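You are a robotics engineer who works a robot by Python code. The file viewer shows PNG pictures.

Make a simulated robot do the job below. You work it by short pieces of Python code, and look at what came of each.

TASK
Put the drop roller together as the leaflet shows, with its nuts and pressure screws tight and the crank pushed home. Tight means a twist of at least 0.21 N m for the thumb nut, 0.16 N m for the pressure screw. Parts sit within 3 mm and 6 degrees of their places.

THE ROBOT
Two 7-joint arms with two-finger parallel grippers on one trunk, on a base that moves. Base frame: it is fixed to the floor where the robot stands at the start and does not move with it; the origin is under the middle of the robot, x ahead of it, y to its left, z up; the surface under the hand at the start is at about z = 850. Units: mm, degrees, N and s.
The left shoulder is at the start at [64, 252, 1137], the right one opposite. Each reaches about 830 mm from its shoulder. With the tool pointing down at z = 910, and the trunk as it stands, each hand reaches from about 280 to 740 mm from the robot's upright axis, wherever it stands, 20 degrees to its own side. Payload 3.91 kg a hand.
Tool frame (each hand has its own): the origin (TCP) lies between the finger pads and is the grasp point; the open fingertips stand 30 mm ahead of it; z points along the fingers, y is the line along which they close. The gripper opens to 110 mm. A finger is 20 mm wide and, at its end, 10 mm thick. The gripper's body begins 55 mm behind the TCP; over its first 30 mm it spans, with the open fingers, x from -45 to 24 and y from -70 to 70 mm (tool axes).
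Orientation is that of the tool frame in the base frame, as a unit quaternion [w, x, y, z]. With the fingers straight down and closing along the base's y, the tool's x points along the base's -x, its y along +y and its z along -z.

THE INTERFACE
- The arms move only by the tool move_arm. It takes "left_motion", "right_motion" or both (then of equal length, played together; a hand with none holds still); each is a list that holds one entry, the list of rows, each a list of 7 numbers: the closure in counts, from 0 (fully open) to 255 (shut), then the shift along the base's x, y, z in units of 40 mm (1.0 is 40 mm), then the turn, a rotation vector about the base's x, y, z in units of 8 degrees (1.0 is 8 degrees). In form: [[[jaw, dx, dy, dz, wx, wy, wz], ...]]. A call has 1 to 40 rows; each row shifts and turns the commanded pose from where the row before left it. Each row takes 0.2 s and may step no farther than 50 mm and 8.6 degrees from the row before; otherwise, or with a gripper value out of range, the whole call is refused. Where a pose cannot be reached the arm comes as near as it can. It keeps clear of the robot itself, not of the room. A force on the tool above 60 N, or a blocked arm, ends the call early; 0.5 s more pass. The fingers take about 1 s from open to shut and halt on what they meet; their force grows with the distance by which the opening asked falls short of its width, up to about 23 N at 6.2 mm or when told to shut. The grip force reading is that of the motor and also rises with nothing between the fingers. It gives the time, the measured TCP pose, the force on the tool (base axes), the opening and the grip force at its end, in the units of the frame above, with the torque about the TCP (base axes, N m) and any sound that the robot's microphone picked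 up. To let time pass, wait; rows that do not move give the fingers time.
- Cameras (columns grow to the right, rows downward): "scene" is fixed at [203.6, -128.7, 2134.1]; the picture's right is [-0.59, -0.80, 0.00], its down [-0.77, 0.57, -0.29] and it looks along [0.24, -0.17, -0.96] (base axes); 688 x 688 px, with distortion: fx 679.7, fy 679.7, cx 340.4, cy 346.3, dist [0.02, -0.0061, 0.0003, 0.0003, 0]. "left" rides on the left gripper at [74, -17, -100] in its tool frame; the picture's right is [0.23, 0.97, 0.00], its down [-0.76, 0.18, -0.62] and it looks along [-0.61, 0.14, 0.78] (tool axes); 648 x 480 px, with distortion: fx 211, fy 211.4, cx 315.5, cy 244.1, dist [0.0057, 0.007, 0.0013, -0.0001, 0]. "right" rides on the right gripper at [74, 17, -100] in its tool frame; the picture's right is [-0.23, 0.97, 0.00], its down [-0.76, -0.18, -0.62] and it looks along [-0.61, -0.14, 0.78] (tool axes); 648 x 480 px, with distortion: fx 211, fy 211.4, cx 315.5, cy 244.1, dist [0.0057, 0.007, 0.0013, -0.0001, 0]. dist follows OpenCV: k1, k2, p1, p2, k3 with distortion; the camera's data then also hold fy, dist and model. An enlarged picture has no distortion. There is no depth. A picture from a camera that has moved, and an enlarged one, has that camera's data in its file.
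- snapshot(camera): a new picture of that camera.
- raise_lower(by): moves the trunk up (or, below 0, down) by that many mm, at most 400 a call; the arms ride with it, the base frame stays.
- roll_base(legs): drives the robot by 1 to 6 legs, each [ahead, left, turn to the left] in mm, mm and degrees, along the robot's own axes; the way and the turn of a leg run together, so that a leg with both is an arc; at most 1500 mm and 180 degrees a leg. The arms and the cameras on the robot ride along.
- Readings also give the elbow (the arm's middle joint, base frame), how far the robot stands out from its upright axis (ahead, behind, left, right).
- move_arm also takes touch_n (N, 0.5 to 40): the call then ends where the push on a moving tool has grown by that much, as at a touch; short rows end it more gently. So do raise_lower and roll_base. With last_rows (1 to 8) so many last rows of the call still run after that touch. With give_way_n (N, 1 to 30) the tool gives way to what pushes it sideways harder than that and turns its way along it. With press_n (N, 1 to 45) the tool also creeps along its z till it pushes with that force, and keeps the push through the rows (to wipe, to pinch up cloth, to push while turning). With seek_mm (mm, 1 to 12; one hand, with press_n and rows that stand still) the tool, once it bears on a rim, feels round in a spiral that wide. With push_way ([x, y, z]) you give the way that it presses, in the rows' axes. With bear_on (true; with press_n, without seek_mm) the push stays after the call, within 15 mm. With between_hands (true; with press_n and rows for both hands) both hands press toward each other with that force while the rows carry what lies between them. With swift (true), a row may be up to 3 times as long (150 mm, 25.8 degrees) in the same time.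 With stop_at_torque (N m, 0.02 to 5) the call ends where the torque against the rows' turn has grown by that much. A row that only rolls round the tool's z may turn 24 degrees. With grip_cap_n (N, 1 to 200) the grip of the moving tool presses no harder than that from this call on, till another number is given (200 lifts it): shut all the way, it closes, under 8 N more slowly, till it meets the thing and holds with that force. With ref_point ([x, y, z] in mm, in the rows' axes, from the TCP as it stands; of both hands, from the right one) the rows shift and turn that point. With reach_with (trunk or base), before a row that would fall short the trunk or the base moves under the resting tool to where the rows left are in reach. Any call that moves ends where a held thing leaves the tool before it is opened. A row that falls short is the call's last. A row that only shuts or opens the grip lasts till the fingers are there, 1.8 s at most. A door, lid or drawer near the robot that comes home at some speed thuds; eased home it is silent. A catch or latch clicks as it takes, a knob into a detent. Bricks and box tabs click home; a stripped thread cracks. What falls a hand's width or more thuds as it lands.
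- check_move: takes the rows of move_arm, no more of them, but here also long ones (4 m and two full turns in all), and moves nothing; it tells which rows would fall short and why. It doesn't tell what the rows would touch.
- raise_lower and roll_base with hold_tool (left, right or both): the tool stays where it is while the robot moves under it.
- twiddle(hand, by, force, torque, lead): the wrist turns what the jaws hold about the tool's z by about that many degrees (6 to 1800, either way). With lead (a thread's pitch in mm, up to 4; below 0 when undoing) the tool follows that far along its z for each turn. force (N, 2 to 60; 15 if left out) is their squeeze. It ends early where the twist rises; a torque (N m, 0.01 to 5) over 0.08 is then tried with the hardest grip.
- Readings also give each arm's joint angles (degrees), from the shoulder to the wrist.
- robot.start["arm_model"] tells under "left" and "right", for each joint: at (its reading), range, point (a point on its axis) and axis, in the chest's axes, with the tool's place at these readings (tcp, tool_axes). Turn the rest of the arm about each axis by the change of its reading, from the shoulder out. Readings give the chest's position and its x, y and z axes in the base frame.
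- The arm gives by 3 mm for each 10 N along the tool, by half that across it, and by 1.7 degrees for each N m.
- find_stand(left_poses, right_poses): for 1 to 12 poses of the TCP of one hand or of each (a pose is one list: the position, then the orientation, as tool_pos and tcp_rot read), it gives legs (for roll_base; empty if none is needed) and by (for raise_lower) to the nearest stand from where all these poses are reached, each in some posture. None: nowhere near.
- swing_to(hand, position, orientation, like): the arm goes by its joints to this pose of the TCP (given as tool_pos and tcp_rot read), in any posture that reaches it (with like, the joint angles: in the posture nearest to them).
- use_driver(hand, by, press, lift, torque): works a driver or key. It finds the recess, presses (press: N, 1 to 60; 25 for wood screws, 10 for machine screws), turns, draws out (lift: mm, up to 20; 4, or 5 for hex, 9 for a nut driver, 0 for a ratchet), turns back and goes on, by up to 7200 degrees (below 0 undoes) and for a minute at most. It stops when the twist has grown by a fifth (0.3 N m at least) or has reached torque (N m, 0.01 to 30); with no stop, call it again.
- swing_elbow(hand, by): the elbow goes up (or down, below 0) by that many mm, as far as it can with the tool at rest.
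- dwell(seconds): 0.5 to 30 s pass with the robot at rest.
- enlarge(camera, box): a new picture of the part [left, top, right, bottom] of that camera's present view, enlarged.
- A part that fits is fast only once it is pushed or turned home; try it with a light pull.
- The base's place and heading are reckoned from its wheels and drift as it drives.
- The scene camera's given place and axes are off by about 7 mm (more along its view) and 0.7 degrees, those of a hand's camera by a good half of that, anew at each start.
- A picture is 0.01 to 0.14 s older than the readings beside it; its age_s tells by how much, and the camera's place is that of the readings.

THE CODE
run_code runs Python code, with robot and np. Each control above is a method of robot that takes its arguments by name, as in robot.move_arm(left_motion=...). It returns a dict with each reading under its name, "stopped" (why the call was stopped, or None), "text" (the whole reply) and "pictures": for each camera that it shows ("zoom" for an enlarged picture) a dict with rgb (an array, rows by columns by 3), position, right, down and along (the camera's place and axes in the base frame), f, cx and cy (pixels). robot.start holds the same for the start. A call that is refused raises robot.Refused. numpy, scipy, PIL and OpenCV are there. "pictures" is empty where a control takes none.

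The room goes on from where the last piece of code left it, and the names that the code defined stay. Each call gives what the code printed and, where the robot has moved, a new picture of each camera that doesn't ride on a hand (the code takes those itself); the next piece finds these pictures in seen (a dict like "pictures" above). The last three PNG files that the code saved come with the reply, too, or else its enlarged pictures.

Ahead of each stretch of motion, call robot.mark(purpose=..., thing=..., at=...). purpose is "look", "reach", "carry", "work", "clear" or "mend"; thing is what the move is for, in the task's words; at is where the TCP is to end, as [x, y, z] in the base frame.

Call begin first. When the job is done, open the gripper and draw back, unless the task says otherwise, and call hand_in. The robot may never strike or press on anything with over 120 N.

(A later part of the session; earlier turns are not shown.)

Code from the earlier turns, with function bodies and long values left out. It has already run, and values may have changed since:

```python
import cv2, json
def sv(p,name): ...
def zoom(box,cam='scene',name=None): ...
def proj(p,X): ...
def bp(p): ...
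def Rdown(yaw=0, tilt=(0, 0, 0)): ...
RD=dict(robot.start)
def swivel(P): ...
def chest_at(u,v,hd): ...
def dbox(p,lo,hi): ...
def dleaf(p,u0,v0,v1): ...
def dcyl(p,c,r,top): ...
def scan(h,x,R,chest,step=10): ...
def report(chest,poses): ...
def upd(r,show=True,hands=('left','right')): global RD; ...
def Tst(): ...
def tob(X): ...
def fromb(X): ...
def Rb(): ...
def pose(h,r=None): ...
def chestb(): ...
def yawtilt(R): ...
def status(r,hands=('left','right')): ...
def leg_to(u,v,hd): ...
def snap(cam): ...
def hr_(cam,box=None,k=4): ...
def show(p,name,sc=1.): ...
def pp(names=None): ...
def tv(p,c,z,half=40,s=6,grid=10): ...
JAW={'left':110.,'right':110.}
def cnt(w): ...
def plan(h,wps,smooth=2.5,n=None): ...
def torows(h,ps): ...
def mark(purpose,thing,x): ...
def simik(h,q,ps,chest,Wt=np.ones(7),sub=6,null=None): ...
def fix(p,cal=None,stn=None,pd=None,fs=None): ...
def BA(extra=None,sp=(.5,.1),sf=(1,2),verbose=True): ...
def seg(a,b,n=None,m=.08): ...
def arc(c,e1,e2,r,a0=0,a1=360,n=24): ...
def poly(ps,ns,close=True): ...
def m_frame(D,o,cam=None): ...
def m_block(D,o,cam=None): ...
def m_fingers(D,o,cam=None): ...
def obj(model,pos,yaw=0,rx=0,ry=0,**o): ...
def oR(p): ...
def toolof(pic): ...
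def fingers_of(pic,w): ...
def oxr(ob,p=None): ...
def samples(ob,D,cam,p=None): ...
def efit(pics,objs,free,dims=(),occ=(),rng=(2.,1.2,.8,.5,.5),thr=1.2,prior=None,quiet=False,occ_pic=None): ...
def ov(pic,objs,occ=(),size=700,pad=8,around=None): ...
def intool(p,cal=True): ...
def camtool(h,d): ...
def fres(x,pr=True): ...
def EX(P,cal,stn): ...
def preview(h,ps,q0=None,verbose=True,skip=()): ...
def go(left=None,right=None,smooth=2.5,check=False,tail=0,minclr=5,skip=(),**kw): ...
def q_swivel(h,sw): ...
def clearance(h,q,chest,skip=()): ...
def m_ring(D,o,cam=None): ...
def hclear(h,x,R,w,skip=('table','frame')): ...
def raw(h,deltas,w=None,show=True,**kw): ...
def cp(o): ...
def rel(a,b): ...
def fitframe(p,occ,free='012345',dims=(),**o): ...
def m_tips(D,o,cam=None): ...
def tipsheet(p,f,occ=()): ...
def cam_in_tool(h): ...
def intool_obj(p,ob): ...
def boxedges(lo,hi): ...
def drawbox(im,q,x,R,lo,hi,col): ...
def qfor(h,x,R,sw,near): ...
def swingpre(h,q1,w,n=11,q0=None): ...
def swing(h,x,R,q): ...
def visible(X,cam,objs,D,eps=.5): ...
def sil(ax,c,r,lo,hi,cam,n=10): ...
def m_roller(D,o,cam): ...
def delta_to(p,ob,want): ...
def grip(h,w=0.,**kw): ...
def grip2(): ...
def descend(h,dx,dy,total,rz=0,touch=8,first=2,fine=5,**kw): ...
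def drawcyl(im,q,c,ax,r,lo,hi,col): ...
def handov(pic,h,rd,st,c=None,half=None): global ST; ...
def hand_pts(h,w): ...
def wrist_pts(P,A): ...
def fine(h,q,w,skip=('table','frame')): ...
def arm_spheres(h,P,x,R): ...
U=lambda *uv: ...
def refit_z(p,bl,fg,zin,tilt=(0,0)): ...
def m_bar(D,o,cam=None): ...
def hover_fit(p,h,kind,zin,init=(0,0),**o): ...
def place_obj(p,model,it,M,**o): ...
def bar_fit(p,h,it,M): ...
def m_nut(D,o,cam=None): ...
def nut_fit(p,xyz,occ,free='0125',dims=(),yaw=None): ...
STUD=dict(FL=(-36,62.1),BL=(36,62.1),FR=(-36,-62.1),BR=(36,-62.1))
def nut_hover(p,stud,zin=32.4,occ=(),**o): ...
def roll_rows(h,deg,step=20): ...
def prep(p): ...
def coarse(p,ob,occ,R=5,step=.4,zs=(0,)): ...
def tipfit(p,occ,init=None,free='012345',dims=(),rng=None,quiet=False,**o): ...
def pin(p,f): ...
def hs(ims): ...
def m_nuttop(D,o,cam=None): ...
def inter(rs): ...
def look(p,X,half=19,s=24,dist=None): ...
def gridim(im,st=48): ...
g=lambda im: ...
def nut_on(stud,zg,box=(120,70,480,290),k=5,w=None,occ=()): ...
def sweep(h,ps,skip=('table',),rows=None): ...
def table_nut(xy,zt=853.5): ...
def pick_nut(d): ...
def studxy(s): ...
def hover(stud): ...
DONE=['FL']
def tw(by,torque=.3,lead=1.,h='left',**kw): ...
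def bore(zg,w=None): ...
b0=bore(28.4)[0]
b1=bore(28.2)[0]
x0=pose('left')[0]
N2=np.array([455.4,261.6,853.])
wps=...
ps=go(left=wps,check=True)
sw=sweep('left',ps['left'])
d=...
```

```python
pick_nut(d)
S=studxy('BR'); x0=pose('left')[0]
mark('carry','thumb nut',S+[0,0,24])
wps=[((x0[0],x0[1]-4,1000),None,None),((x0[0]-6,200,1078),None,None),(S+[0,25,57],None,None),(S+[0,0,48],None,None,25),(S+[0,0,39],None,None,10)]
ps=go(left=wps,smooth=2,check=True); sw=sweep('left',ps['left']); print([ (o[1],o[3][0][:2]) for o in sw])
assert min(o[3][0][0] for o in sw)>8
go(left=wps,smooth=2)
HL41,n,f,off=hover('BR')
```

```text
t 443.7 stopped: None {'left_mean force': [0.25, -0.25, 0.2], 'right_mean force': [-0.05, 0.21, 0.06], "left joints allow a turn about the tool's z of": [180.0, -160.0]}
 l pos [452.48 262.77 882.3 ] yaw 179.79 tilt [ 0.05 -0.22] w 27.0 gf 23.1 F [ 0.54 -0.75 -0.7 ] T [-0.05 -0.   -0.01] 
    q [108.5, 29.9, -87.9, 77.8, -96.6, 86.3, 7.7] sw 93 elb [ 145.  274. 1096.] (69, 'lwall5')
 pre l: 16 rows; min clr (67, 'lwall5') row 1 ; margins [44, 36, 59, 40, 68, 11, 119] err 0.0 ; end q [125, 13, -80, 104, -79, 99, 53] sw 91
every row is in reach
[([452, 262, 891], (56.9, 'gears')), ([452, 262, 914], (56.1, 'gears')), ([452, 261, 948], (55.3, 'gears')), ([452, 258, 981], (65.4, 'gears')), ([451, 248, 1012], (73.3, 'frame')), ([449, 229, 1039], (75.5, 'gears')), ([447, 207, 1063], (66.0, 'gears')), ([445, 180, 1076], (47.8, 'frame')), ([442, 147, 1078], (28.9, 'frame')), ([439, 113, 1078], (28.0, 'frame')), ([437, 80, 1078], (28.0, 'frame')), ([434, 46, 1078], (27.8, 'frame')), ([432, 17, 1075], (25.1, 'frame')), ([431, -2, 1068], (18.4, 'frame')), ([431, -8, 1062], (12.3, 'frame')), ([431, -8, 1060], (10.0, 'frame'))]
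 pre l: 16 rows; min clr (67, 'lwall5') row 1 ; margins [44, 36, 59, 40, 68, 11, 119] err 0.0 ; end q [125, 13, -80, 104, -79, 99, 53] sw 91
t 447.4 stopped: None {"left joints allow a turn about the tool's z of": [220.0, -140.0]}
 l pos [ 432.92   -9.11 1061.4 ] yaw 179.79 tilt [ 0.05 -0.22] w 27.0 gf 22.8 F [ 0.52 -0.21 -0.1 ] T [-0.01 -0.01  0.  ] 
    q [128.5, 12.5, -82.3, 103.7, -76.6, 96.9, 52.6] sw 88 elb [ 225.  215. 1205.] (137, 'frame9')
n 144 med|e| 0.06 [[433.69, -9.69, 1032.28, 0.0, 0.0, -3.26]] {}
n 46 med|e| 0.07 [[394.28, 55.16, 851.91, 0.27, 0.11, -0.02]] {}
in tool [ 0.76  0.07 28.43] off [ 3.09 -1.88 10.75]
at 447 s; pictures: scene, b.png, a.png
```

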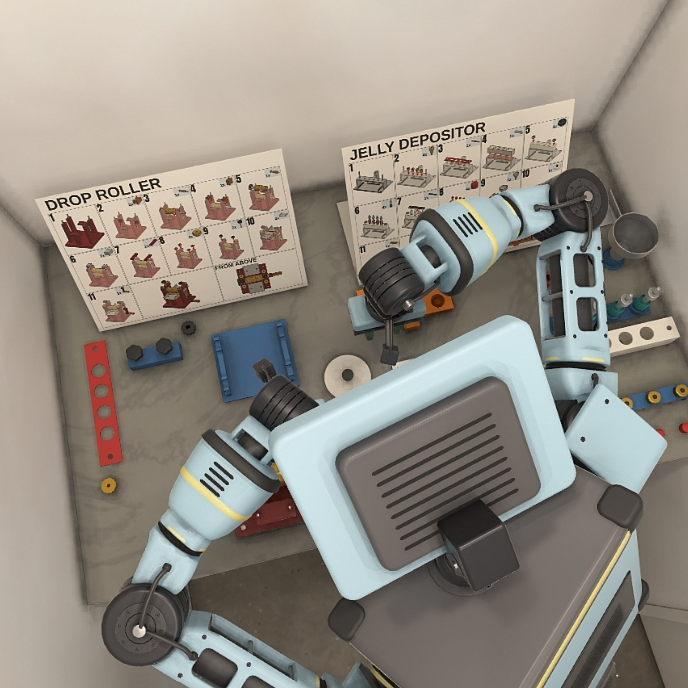

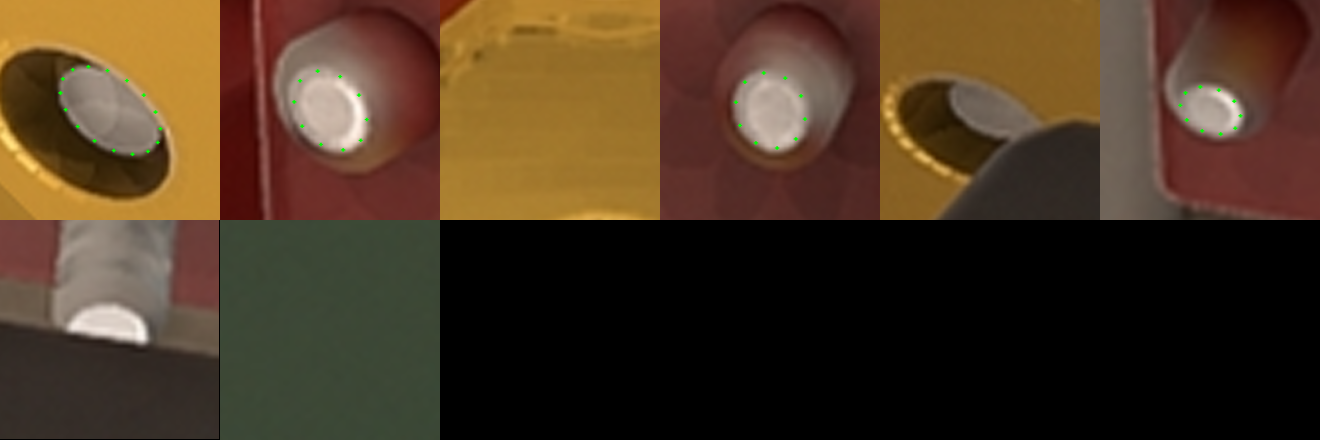

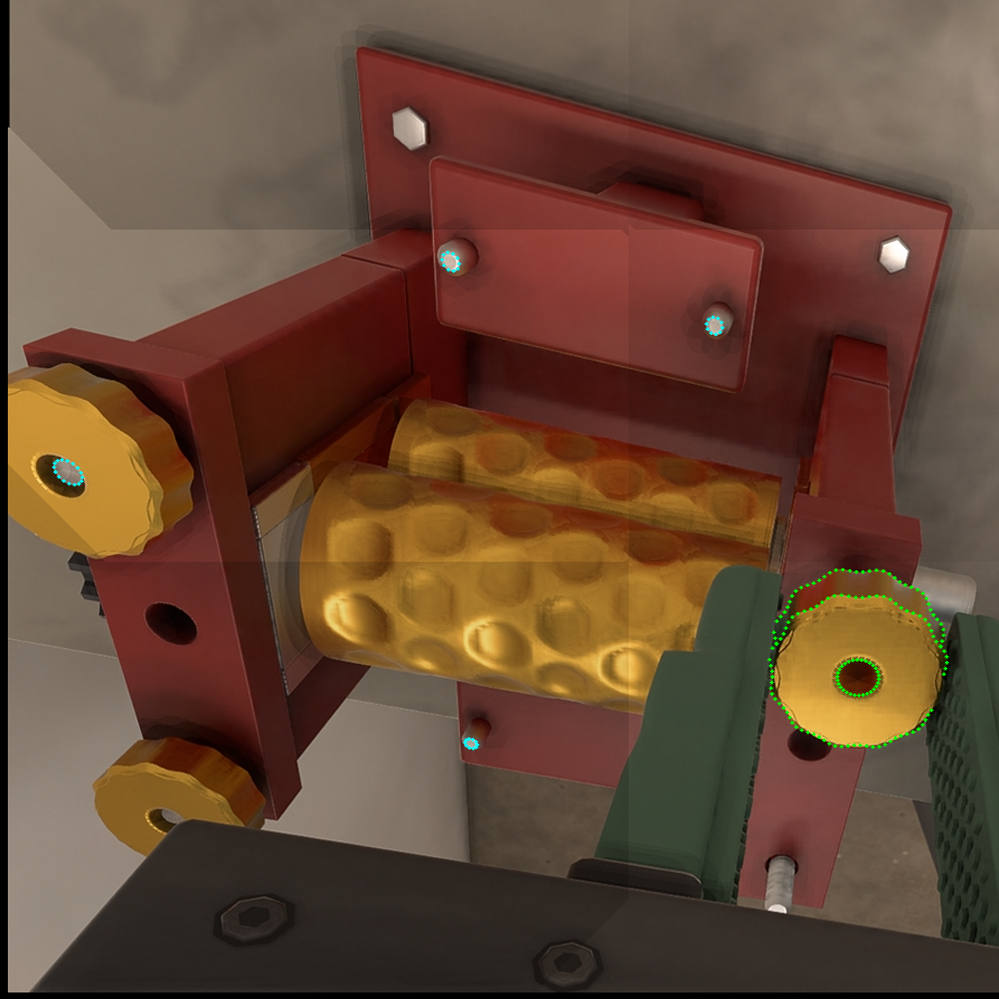

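```python
mark('carry','thumb nut',pose('left')[0]+[-off[0],-off[1],-14.7]); z0=pose('left')[0][2]
r=descend('left',-off[0],-off[1],off[2]+6,touch=5,first=1.5,fine=5)
b0,p,k=bore(28.4); sv(b0,'a.png')
```

```text
t 449.7 stopped: stopped in row 8 (left hand): the force on the tool changed by as much as was asked; the commanded pose now lies on the row's line, as far along as the tool got {"left joints allow a turn about the tool's z of": [220.0, -120.0], 'stopped in row 8 (left hand)': "the force on the tool changed by as much as was asked; the commanded pose now lies on the row's line, as far along as the tool got"}
 l pos [ 429.71   -8.96 1046.3 ] yaw 179.79 tilt [ 0.05 -0.22] w 27.0 gf 22.8 F [0.2 0.3 0.5] T [ 0.02 -0.   -0.02] 
    q [127.0, 13.4, -83.9, 105.4, -78.1, 95.3, 52.8] sw 88 elb [ 222.  218. 1201.] (123, 'frame9')
went down 15.1 of 16.8
n 106 med|e| 0.06 [[431.86, -7.33, 1017.97, 0.0, 0.0, -3.18]] {}
in tool [ 1.16  0.   27.88]
at 450 s; pictures: scene, a.png
```

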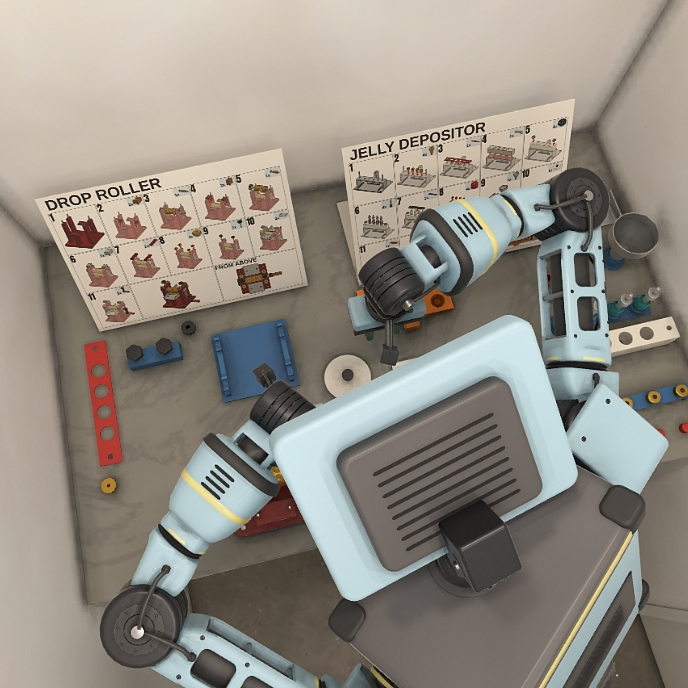

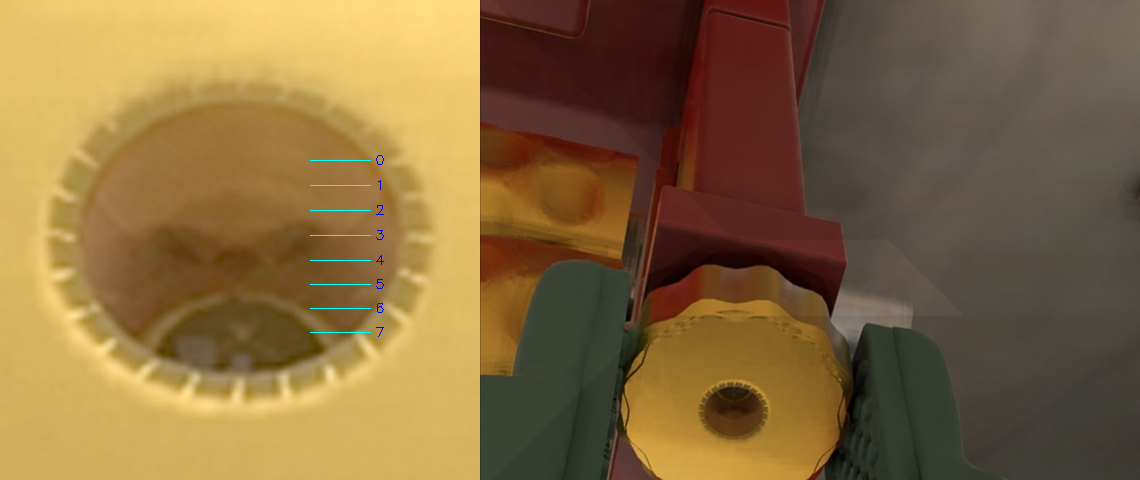

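```python
mark('work','thumb nut',pose('left')[0]+[0,0,-4.3])
r=tw(900); b1=bore(28.2)[0]
if not r['stopped']:
    r=tw(1080); b2=bore(28.2)[0]; b1=np.vstack([b1[:,:1100],b2[:,:1100]])
sv(b1,'a.png')
```

```text
t 496.4 stopped: None {'left_mean force': [0.12, 0.09, 0.0], 'right_mean force': [0.12, 0.08, -0.11], 'fingers rolled': 900.0, 'strokes': 6}
 l pos [ 430.69   -8.21 1042.5 ] yaw 0.01 tilt [0.49 0.45] w 42.4 gf 0.1 F [-0.86  0.5  -0.2 ] T [-0.    0.01  0.  ] 
    q [114.1, 10.0, -70.9, 104.7, -87.5, 109.4, -125.4] sw 104 elb [ 240.  209. 1133.] (102, 'frame5')
n 128 med|e| 0.06 [[432.77, -7.79, 1014.6, 0.0, 0.0, -3.03]] {}
in tool [-0.09  0.07 27.99]
t 551.2 stopped: the twist at the wrist rose to the torque asked for {'left_mean force': [0.12, 0.03, -0.05], 'right_mean force': [-0.07, -0.15, 0.05], 'fingers rolled': 669.0, 'strokes': 6}
 l pos [ 432.32   -7.96 1040.  ] yaw 45.92 tilt [0.31 0.35] w 42.6 gf 0.0 F [ 0.18 -0.68  0.4 ] T [0.   0.04 0.02] 
    q [114.0, 10.3, -71.2, 104.8, -87.6, 108.8, -79.7] sw 104 elb [ 238.  211. 1132.] (101, 'frame5')
n 133 med|e| 0.05 [[430.8, -8.02, 1013.22, 0.0, 0.0, 33.86]] {}
in tool [ 0.61 -0.   27.16]
at 551 s; pictures: scene, a.png
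```

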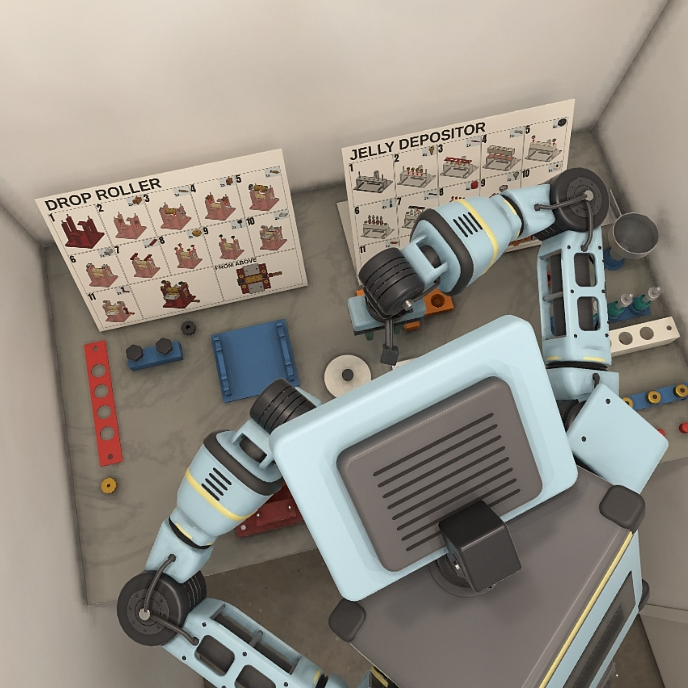

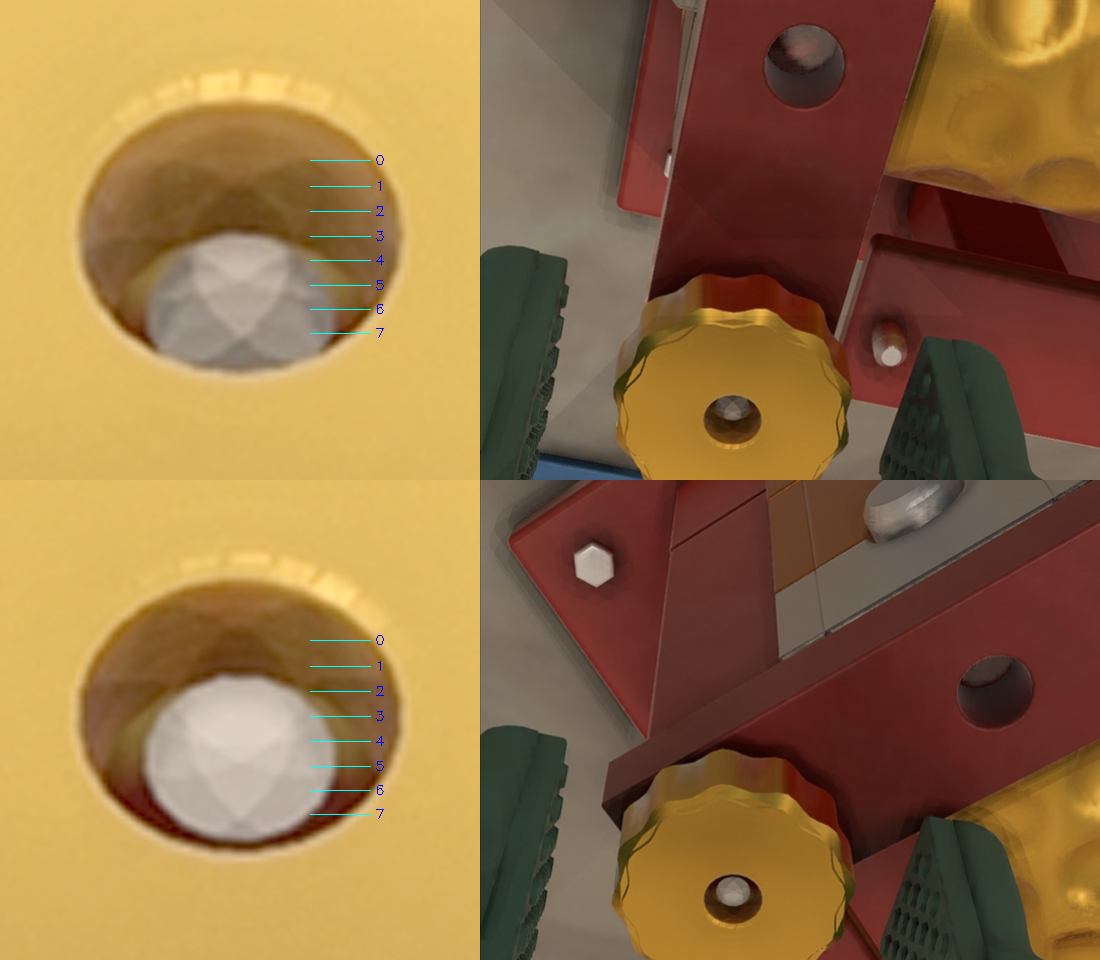

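```python
DONE.append('BR'); x0=pose('left')[0]; N3=np.array([456.0,346.0,853.])
for yw in (105,115):
    wps=[(x0+[0,0,30],None,None,20),((440,120,1076),Rdown(75),44),((450,230,1050),Rdown(yw-8),44),((N3[0],N3[1]-5,965),Rdown(yw),44),((N3[0],N3[1],902),None,44,25)]
    ps=go(left=wps,check=True); sw=sweep('left',ps['left']); print([ (o[0],o[3][0]) for o in sw])
```

```text
pre l: 18 rows; min clr (23, 'lwall6') row 16 ; margins [53, 33, 72, 40, 60, 3, 87] err 0.0 ; end q [105, 27, -75, 58, -104, 93, -85] sw 103
every row is in reach
[(0, (0.0, 'frame', 'hand')), (1, (4.4, 'frame', 'hand')), (2, (15.4, 'frame', 'hand')), (3, (21.5, 'frame', 'hand')), (4, (23.3, 'frame', 'hand')), (5, (24.3, 'frame', 'hand')), (6, (22.2, 'frame', 'hand')), (7, (27.7, 'frame', 'hand')), (8, (49.6, 'gears', 'hand')), (9, (70.2, 'gears', 'hand')), (10, (95.0, 'gears', 'hand')), (11, (82.0, 'lwall', 'hand')), (12, (54.3, 'lwall', 'hand')), (13, (33.5, 'lwall', 'hand')), (14, (22.4, 'lwall', 'hand')), (15, (19.6, 'lwall', 'hand')), (16, (18.5, 'lwall', 'hand')), (17, (18.1, 'lwall', 'hand'))]
 pre l: 19 rows; min clr (23, 'lwall6') row 17 ; margins [53, 33, 72, 40, 60, 3, 92] err 0.0 ; end q [105, 27, -75, 58, -104, 93, -75] sw 103
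every row is in reach
[(0, (0.0, 'frame', 'hand')), (1, (4.6, 'frame', 'hand')), (2, (15.6, 'frame', 'hand')), (3, (21.6, 'frame', 'hand')), (4, (23.4, 'frame', 'hand')), (5, (24.4, 'frame', 'hand')), (6, (23.0, 'frame', 'hand')), (7, (22.8, 'frame', 'hand')), (8, (37.4, 'frame', 'hand')), (9, (51.0, 'gears', 'hand')), (10, (67.2, 'gears', 'hand')), (11, (88.1, 'gears', 'hand')), (12, (82.0, 'lwall', 'hand')), (13, (54.2, 'lwall', 'hand')), (14, (33.1, 'lwall', 'hand')), (15, (21.8, 'lwall', 'hand')), (16, (18.9, 'lwall', 'hand')), (17, (17.7, 'lwall', 'hand')), (18, (17.3, 'lwall', 'hand'))]
at 551 s; pictures: scene
```

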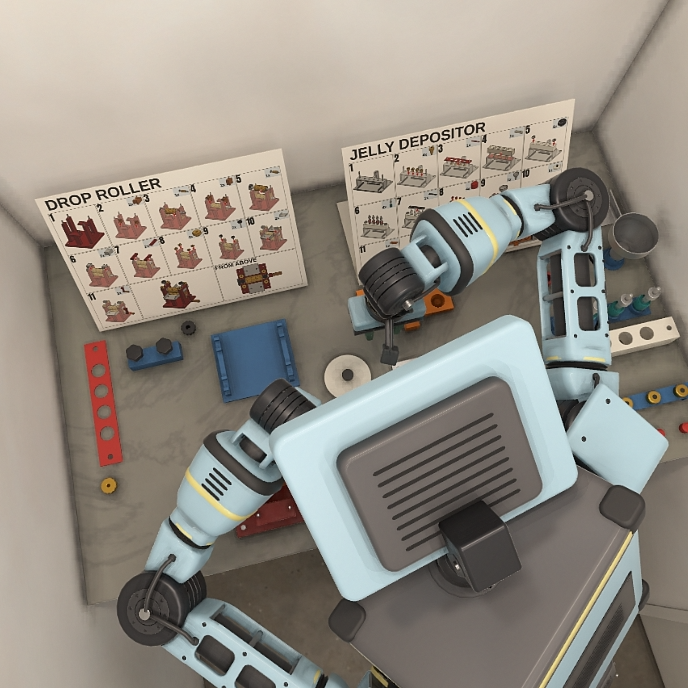

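```python
yw=105
wps=[(x0+[0,0,30],None,None,20),((440,120,1076),Rdown(75),44),((450,230,1050),Rdown(yw-8),44),((N3[0],N3[1]-5,965),Rdown(yw),44,30),((N3[0],N3[1],902),None,44,22)]
mark('reach','thumb nut',(N3[0],N3[1],883)); go(left=wps); HL42,n,d=table_nut(N3[:2])
```

```text
pre l: 19 rows; min clr (23, 'lwall6') row 17 ; margins [53, 33, 72, 40, 60, 3, 87] err 0.0 ; end q [105, 27, -75, 58, -104, 93, -85] sw 103
t 555.4 stopped: None {"left joints allow a turn about the tool's z of": [80.0, -250.0]}
 l pos [455.05 346.4  903.7 ] yaw 105.10 tilt [ 0.16 -0.2 ] w 43.5 gf 0.1 F [-0.14  1.35  0.5 ] T [ 0.01 -0.01 -0.03] 
    q [112.2, 28.1, -90.3, 59.5, -92.4, 85.9, -83.4] sw 90 elb [ 155.  270. 1115.] (22, 'lwall6')
n 153 med|e| 0.04 [[456.79, 344.56, 854.3, 0.0, 0.0, 9.55]] {}
in tool [ 1.49 -0.44 48.36] delta [  0.88  -1.27 -20.36]
at 555 s; pictures: scene, a.png
```

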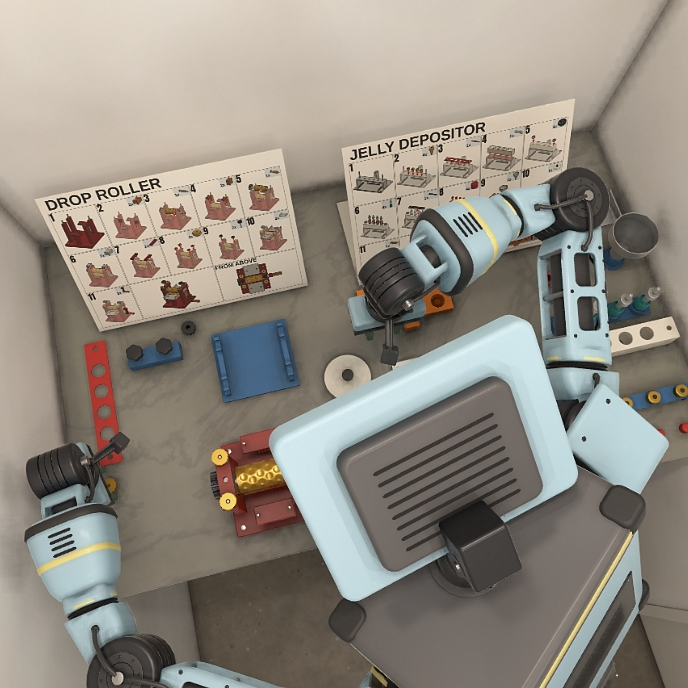

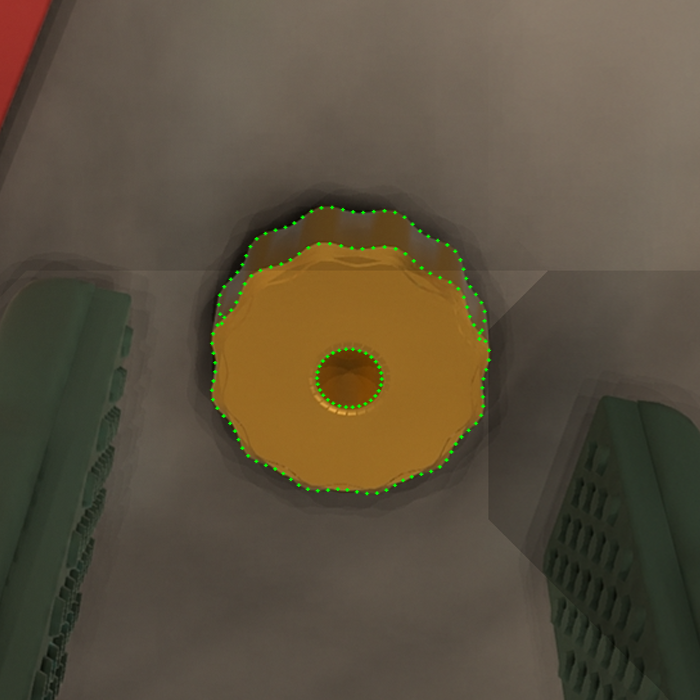

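```python
pick_nut(d)
S=studxy('FR'); x0=pose('left')[0]
mark('carry','thumb nut',S+[0,0,24])
wps=[((x0[0],x0[1]-3,925),None,None,28),((440,290,1010),Rdown(108),None),((415,195,1078),Rdown(130),None),(S+[4,30,57],Rdown(168),None),(S+[0,0,48],Rdown(170),None,25),(S+[0,0,39],None,None,10)]
ps=go(left=wps,smooth=2,check=True); sw=sweep('left',ps['left']); print([ (o[1],o[3][0][:2]) for o in sw])
assert min(o[3][0][0] for o in sw)>8
go(left=wps,smooth=2)
HL43,n,f,off=hover('FR')
```

```text
t 557.0 stopped: None {'left_mean force': [0.02, 0.18, 0.24], 'right_mean force': [-0.19, 0.27, 0.1], "left joints allow a turn about the tool's z of": [80.0, -250.0]}
 l pos [455.73 345.06 882.2 ] yaw 105.10 tilt [ 0.31 -0.15] w 26.8 gf 23.2 F [ 0.37  0.92 -0.3 ] T [0.03 0.01 0.  ] 
    q [110.4, 27.5, -90.7, 58.5, -93.1, 84.0, -83.6] sw 89 elb [ 157.  267. 1105.] (23, 'lwall6')
 pre l: 17 rows; min clr (23, 'lwall6') row 0 ; margins [37, 44, 56, 24, 71, 14, 88] err 0.0 ; end q [133, 21, -85, 120, -71, 92, 49] sw 83
every row is in reach
[([456, 345, 889], (19.8, 'lwall')), ([455, 342, 910], (22.3, 'lwall')), ([453, 332, 939], (31.9, 'lwall')), ([448, 315, 969], (48.7, 'lwall')), ([442, 296, 998], (68.0, 'lwall')), ([435, 272, 1022], (91.7, 'lwall')), ([428, 244, 1043], (86.7, 'gears')), ([420, 215, 1063], (66.7, 'gears')), ([412, 185, 1075], (47.6, 'frame')), ([402, 152, 1078], (29.0, 'frame')), ([392, 118, 1078], (28.0, 'frame')), ([382, 84, 1078], (28.0, 'frame')), ([372, 50, 1078], (27.9, 'frame')), ([364, 20, 1075], (25.4, 'frame')), ([360, 0, 1069], (19.0, 'frame')), ([360, -7, 1063], (12.6, 'frame')), ([359, -7, 1060], (10.0, 'frame'))]
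 pre l: 17 rows; min clr (23, 'lwall6') row 0 ; margins [37, 44, 56, 24, 71, 14, 88] err 0.0 ; end q [133, 21, -85, 120, -71, 92, 49] sw 83
t 560.8 stopped: None {"left joints allow a turn about the tool's z of": [220.0, -140.0]}
 l pos [ 359.74   -7.11 1060.8 ] yaw 170.08 tilt [-0.21 -0.14] w 26.8 gf 23.0 F [-0.63  0.71 -0.7 ] T [-0.03 -0.02 -0.03] 
    q [134.1, 21.8, -86.5, 120.3, -70.8, 90.1, 49.1] sw 81 elb [ 176.  242. 1239.] (111, 'lwallE')
n 138 med|e| 0.08 [[359.57, -8.0, 1032.15, 0.0, 0.0, 14.58]] {}
n 46 med|e| 0.09 [[394.88, 54.6, 851.93, 0.48, 0.2, 0.01]] {}
in tool [ 0.14  0.05 28.21] off [ 0.06  1.   10.61]
at 561 s; pictures: scene, b.png, a.png
```

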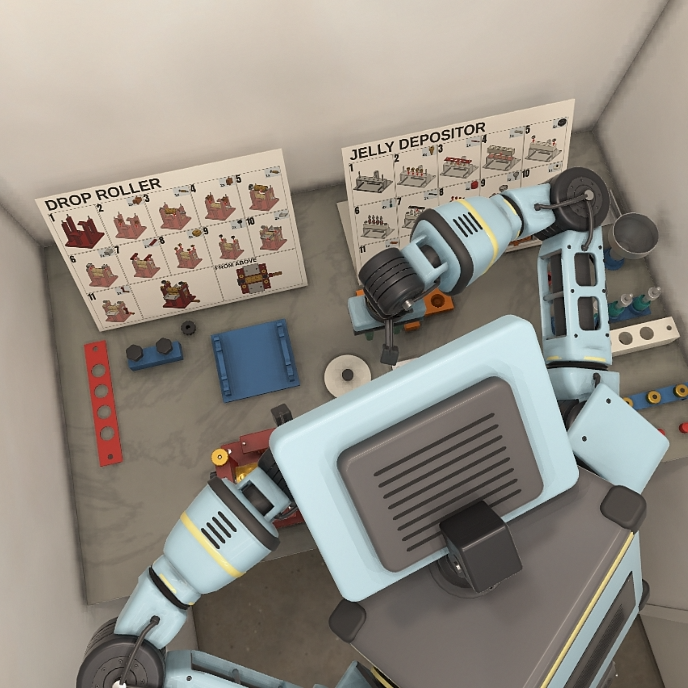

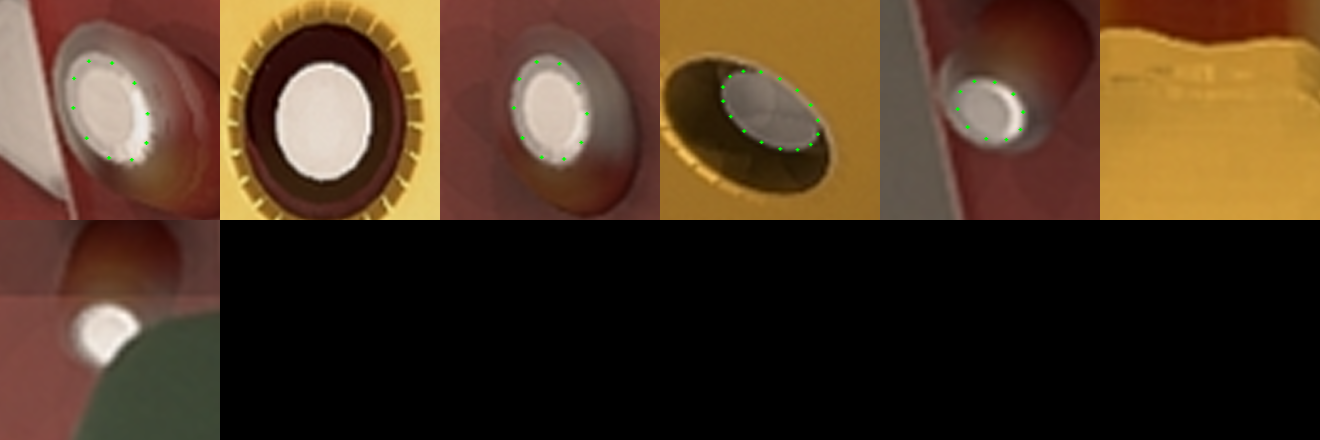

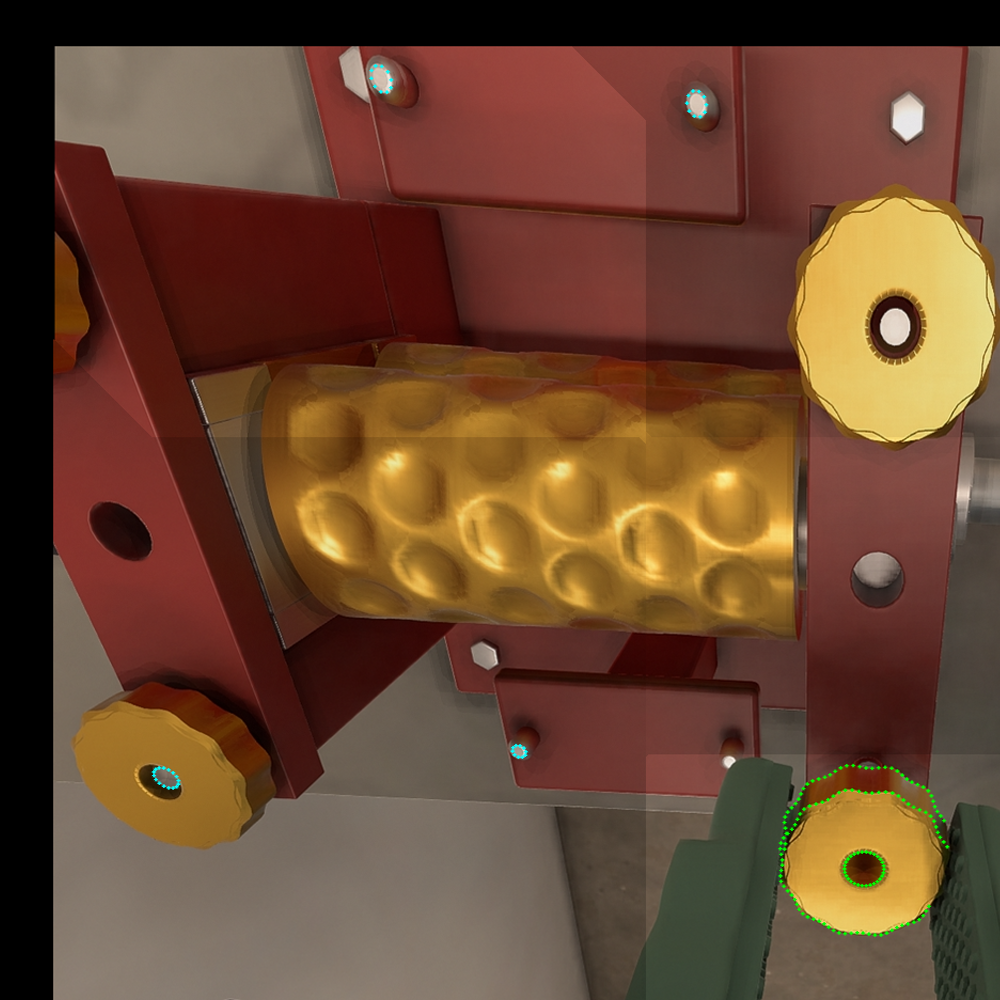

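```python
fg=fingers_of(HL43,26.8); f=tipfit(HL43,[fg,n]); off=rel(n,f)[0]-[*STUD['FR'],170]; print(off); sv(tipsheet(HL43,f,[fg,n]),'b.png')
assert np.hypot(*off[:2])<2
mark('carry','thumb nut',pose('left')[0]+[-off[0],-off[1],-14.7]); z0=pose('left')[0][2]
r=descend('left',-off[0],-off[1],off[2]+6,touch=5,first=1.5,fine=5)
b0,p,k=bore(28.2); sv(b0,'a.png')
```

```text
n 62 med|e| 0.07 [[395.17, 54.2, 851.95, 0.25, 0.0, -0.05]] {}
[ 0.45  0.64 10.46]
t 563.0 stopped: stopped in row 7 (left hand): the force on the tool changed by as much as was asked; the commanded pose now lies on the row's line, as far along as the tool got {"left joints allow a turn about the tool's z of": [220.0, -140.0], 'stopped in row 7 (left hand)': "the force on the tool changed by as much as was asked; the commanded pose now lies on the row's line, as far along as the tool got"}
 l pos [ 358.34   -6.62 1045.8 ] yaw 170.08 tilt [-0.1  -0.13] w 26.8 gf 23.7 F [0.21 0.52 0.2 ] T [0.01 0.05 0.  ] 
    q [132.7, 21.7, -87.7, 121.3, -72.8, 89.1, 49.7] sw 82 elb [ 178.  243. 1231.] (110, 'lwallE')
went down 15.0 of 16.5
n 116 med|e| 0.07 [[359.34, -7.83, 1017.3, 0.0, 0.0, 14.23]] {}
in tool [ 0.39  0.06 27.79]
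at 563 s; pictures: scene, b.png, a.png
```

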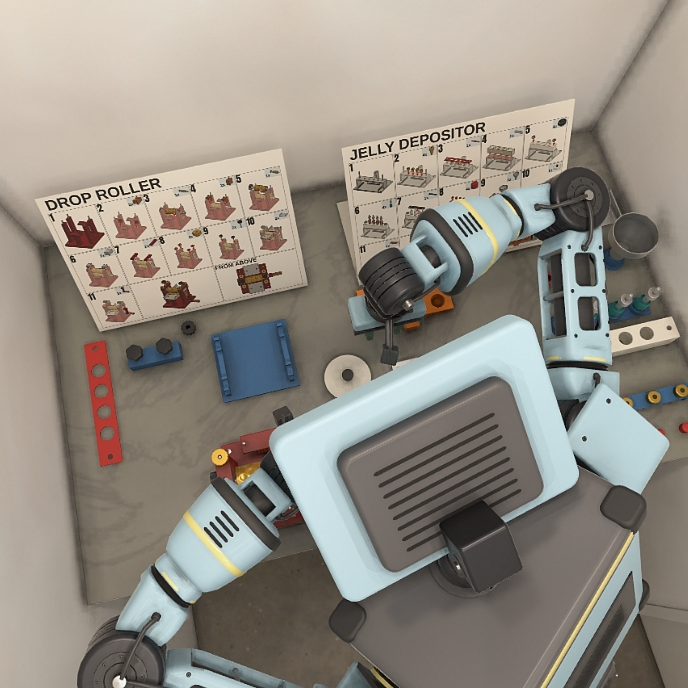

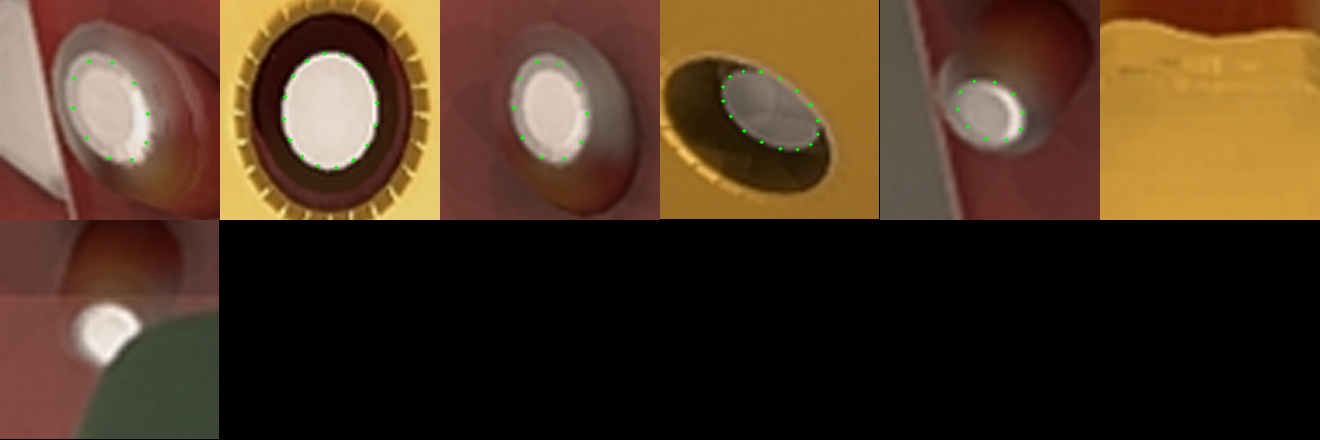

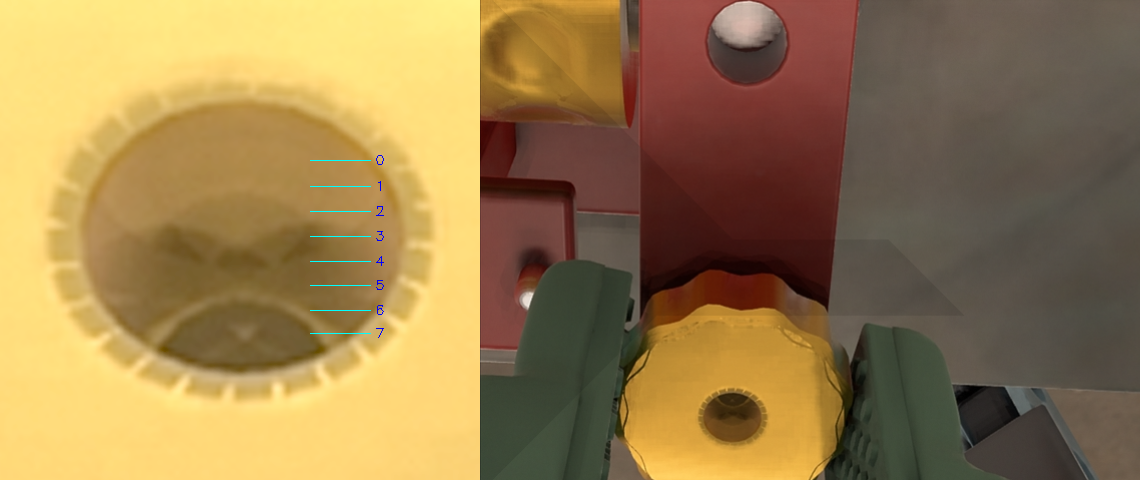

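```python
mark('work','thumb nut',pose('left')[0]+[0,0,-4.3])
r=tw(900); b1=bore(28.2)[0]
if not r['stopped']:
    r=tw(1080); b2=bore(28.2)[0]; b1=np.vstack([b1[:,:1100],b2[:,:1100]])
sv(b1,'a.png')
```

```text
t 609.8 stopped: None {'left_mean force': [-0.07, 0.26, 0.28], 'right_mean force': [0.1, 0.06, -0.14], 'fingers rolled': 900.0, 'strokes': 6}
 l pos [ 359.19   -6.58 1041.7 ] yaw -9.55 tilt [-0.62 -0.65] w 42.1 gf 0.0 F [ 0.17  0.62 -0.7 ] T [0.01 0.02 0.  ] 
    q [107.6, 16.1, -63.9, 121.6, -85.1, 113.8, -125.0] sw 110 elb [ 211.  233. 1103.] (97, 'frame5')
n 129 med|e| 0.06 [[360.29, -8.6, 1015.5, 0.0, 0.0, 13.58]] {}
in tool [ 0.08  0.08 27.41]
t 683.0 stopped: it turns too hard, or the strokes slip, at about 0.28 N m {'left_mean force': [0.18, -0.02, -0.12], 'right_mean force': [-0.03, -0.02, 0.16], 'fingers rolled': 973.0, 'strokes': 8}
 l pos [ 357.67   -8.64 1039.9 ] yaw 86.72 tilt [-0.89 -0.07] w 42.2 gf 0.1 F [0.37 0.16 0.  ] T [0.01 0.   0.  ] 
    q [108.2, 16.5, -64.8, 121.4, -84.5, 112.7, -29.0] sw 110 elb [ 209.  234. 1106.] (98, 'frame5')
n 124 med|e| 0.06 [[360.16, -7.8, 1013.59, 0.0, 0.0, 22.63]] {}
in tool [-0.67  0.03 26.9 ]
at 683 s; pictures: scene, a.png
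```

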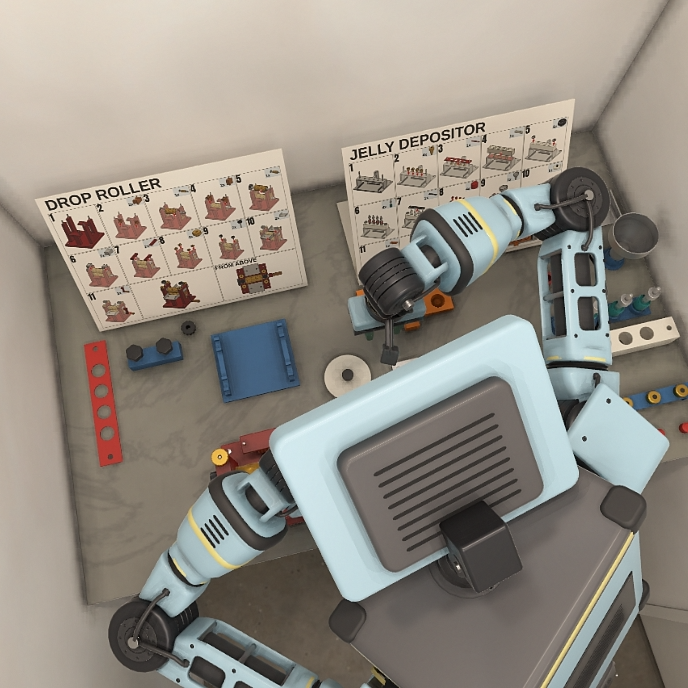

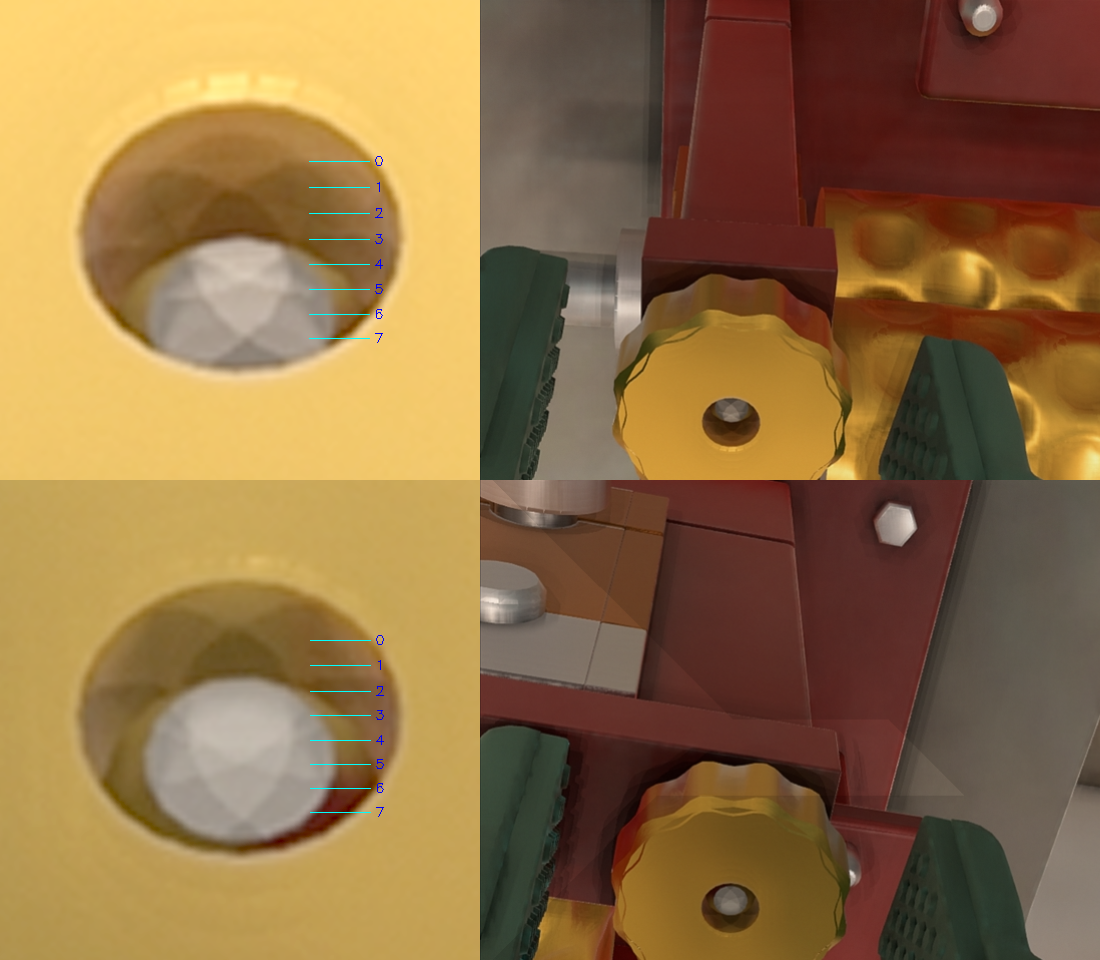

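```python
DONE.append('FR')
SS=hr_('scene',[110,310,210,380],6)
q=bp(snap('right')); print(proj(q,np.array([[682,200,900.],[682,258,900]])))
HR44=hr_('right',[540,110,648,210],6)
z=zoom([200,215,270,285],'scene')
sv(hs([cv2.resize(SS['rgb'],None,fx=1.3,fy=1.3),HR44['rgb']]),'a.png'); sv(z['rgb'],'b.png')
for nme in [k for k in globals() if (k.startswith('HL') or k.startswith('HR')) and k[2:].isdigit()]:
    p_=globals()[nme]
    if not isinstance(p_,dict): continue
    q=bp(p_); out=[]
    for xy in [(682,200),(682,258)]:
        X=np.array([[*xy,895.]]); d=X[0]-q['position']
        if d@q['along']<10: out.append(None); continue
        uv=proj(q,X)[0]; H,W_=p_['rgb'].shape[:2]
        out.append((round(np.degrees(np.arctan2(-d[2],np.hypot(d[0],d[1])))),round(np.degrees(np.arctan2(d[1],d[0]))),round(float(q['f']/(d@q['along'])),1)) if 0<uv[0]<W_ and 0<uv[1]<H else None)
    if any(out): print(nme,p_['st'],out)
```

```text
[[657.31 165.5 ]
 [734.12 150.22]]
HL0 0 [(63, 5, 2.1), (62, 18, 2.0)]
HR0 0 [(44, 50, 1.8), (41, 54, 1.8)]
HL1 1 [(62, 39, 1.6), (58, 48, 1.5)]
HR1 1 [(40, 73, 1.4), (38, 75, 1.4)]
HR8 1 [None, (29, 35, 2.3)]
HR14 1 [(33, 28, 2.1), (32, 35, 2.2)]
HL22 1 [None, (72, 42, 6.6)]
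HR28 1 [(29, 26, 2.0), (28, 32, 2.0)]
HL32 1 [(33, 11, 1.4), (32, 18, 1.4)]
at 683 s; pictures: a.png, b.png
```

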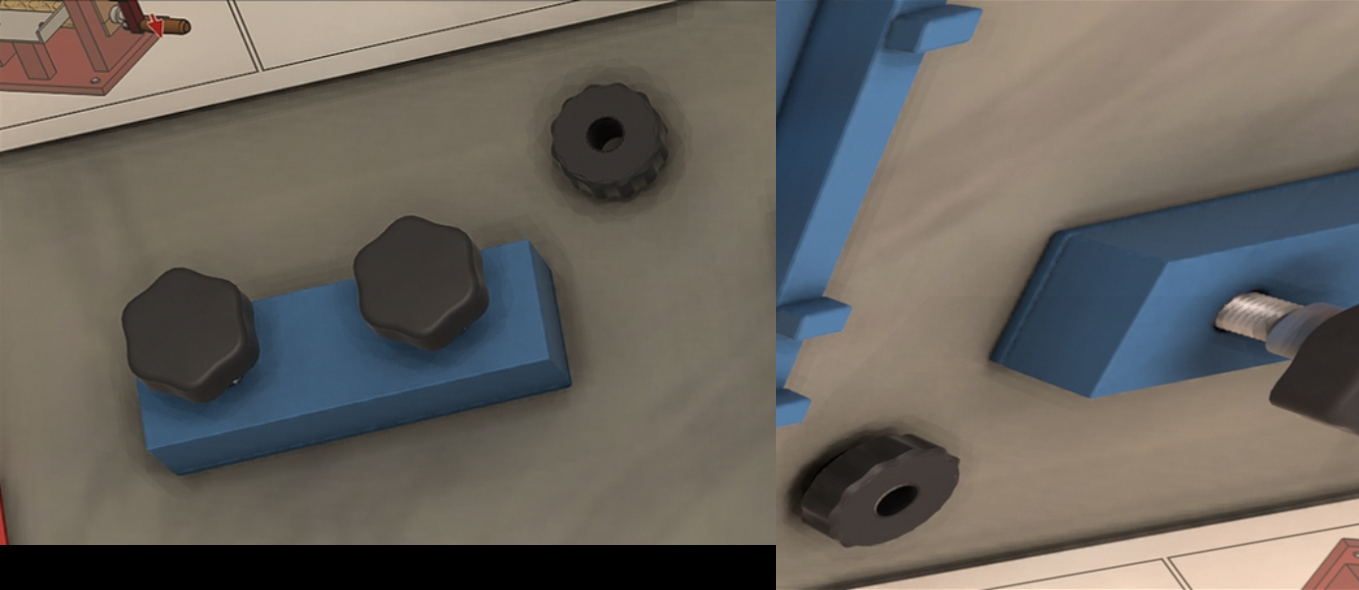

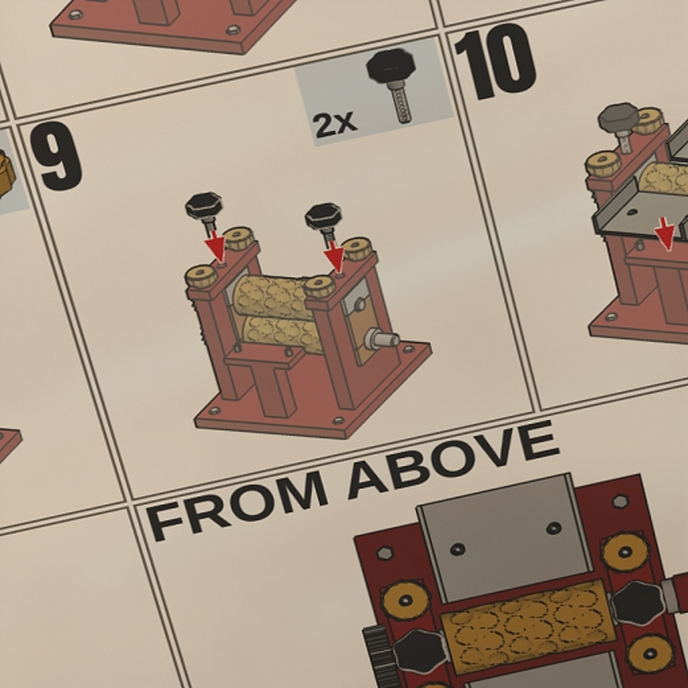

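```python
ims=[]
for nme in ('HL0','HR0','HL1','HR14','HR28'):
    p_=globals()[nme]; L=look(p_,(682,229,885),half=65,s=4.8); ims.append(g(L['rgb']))
ims.append(g(look(SS,(682,229,885),half=65,s=4.8)['rgb']))
sv(np.vstack([hs(ims[:3]),hs(ims[3:])]),'a.png')
```

```text
at 683 s; pictures: a.png
```

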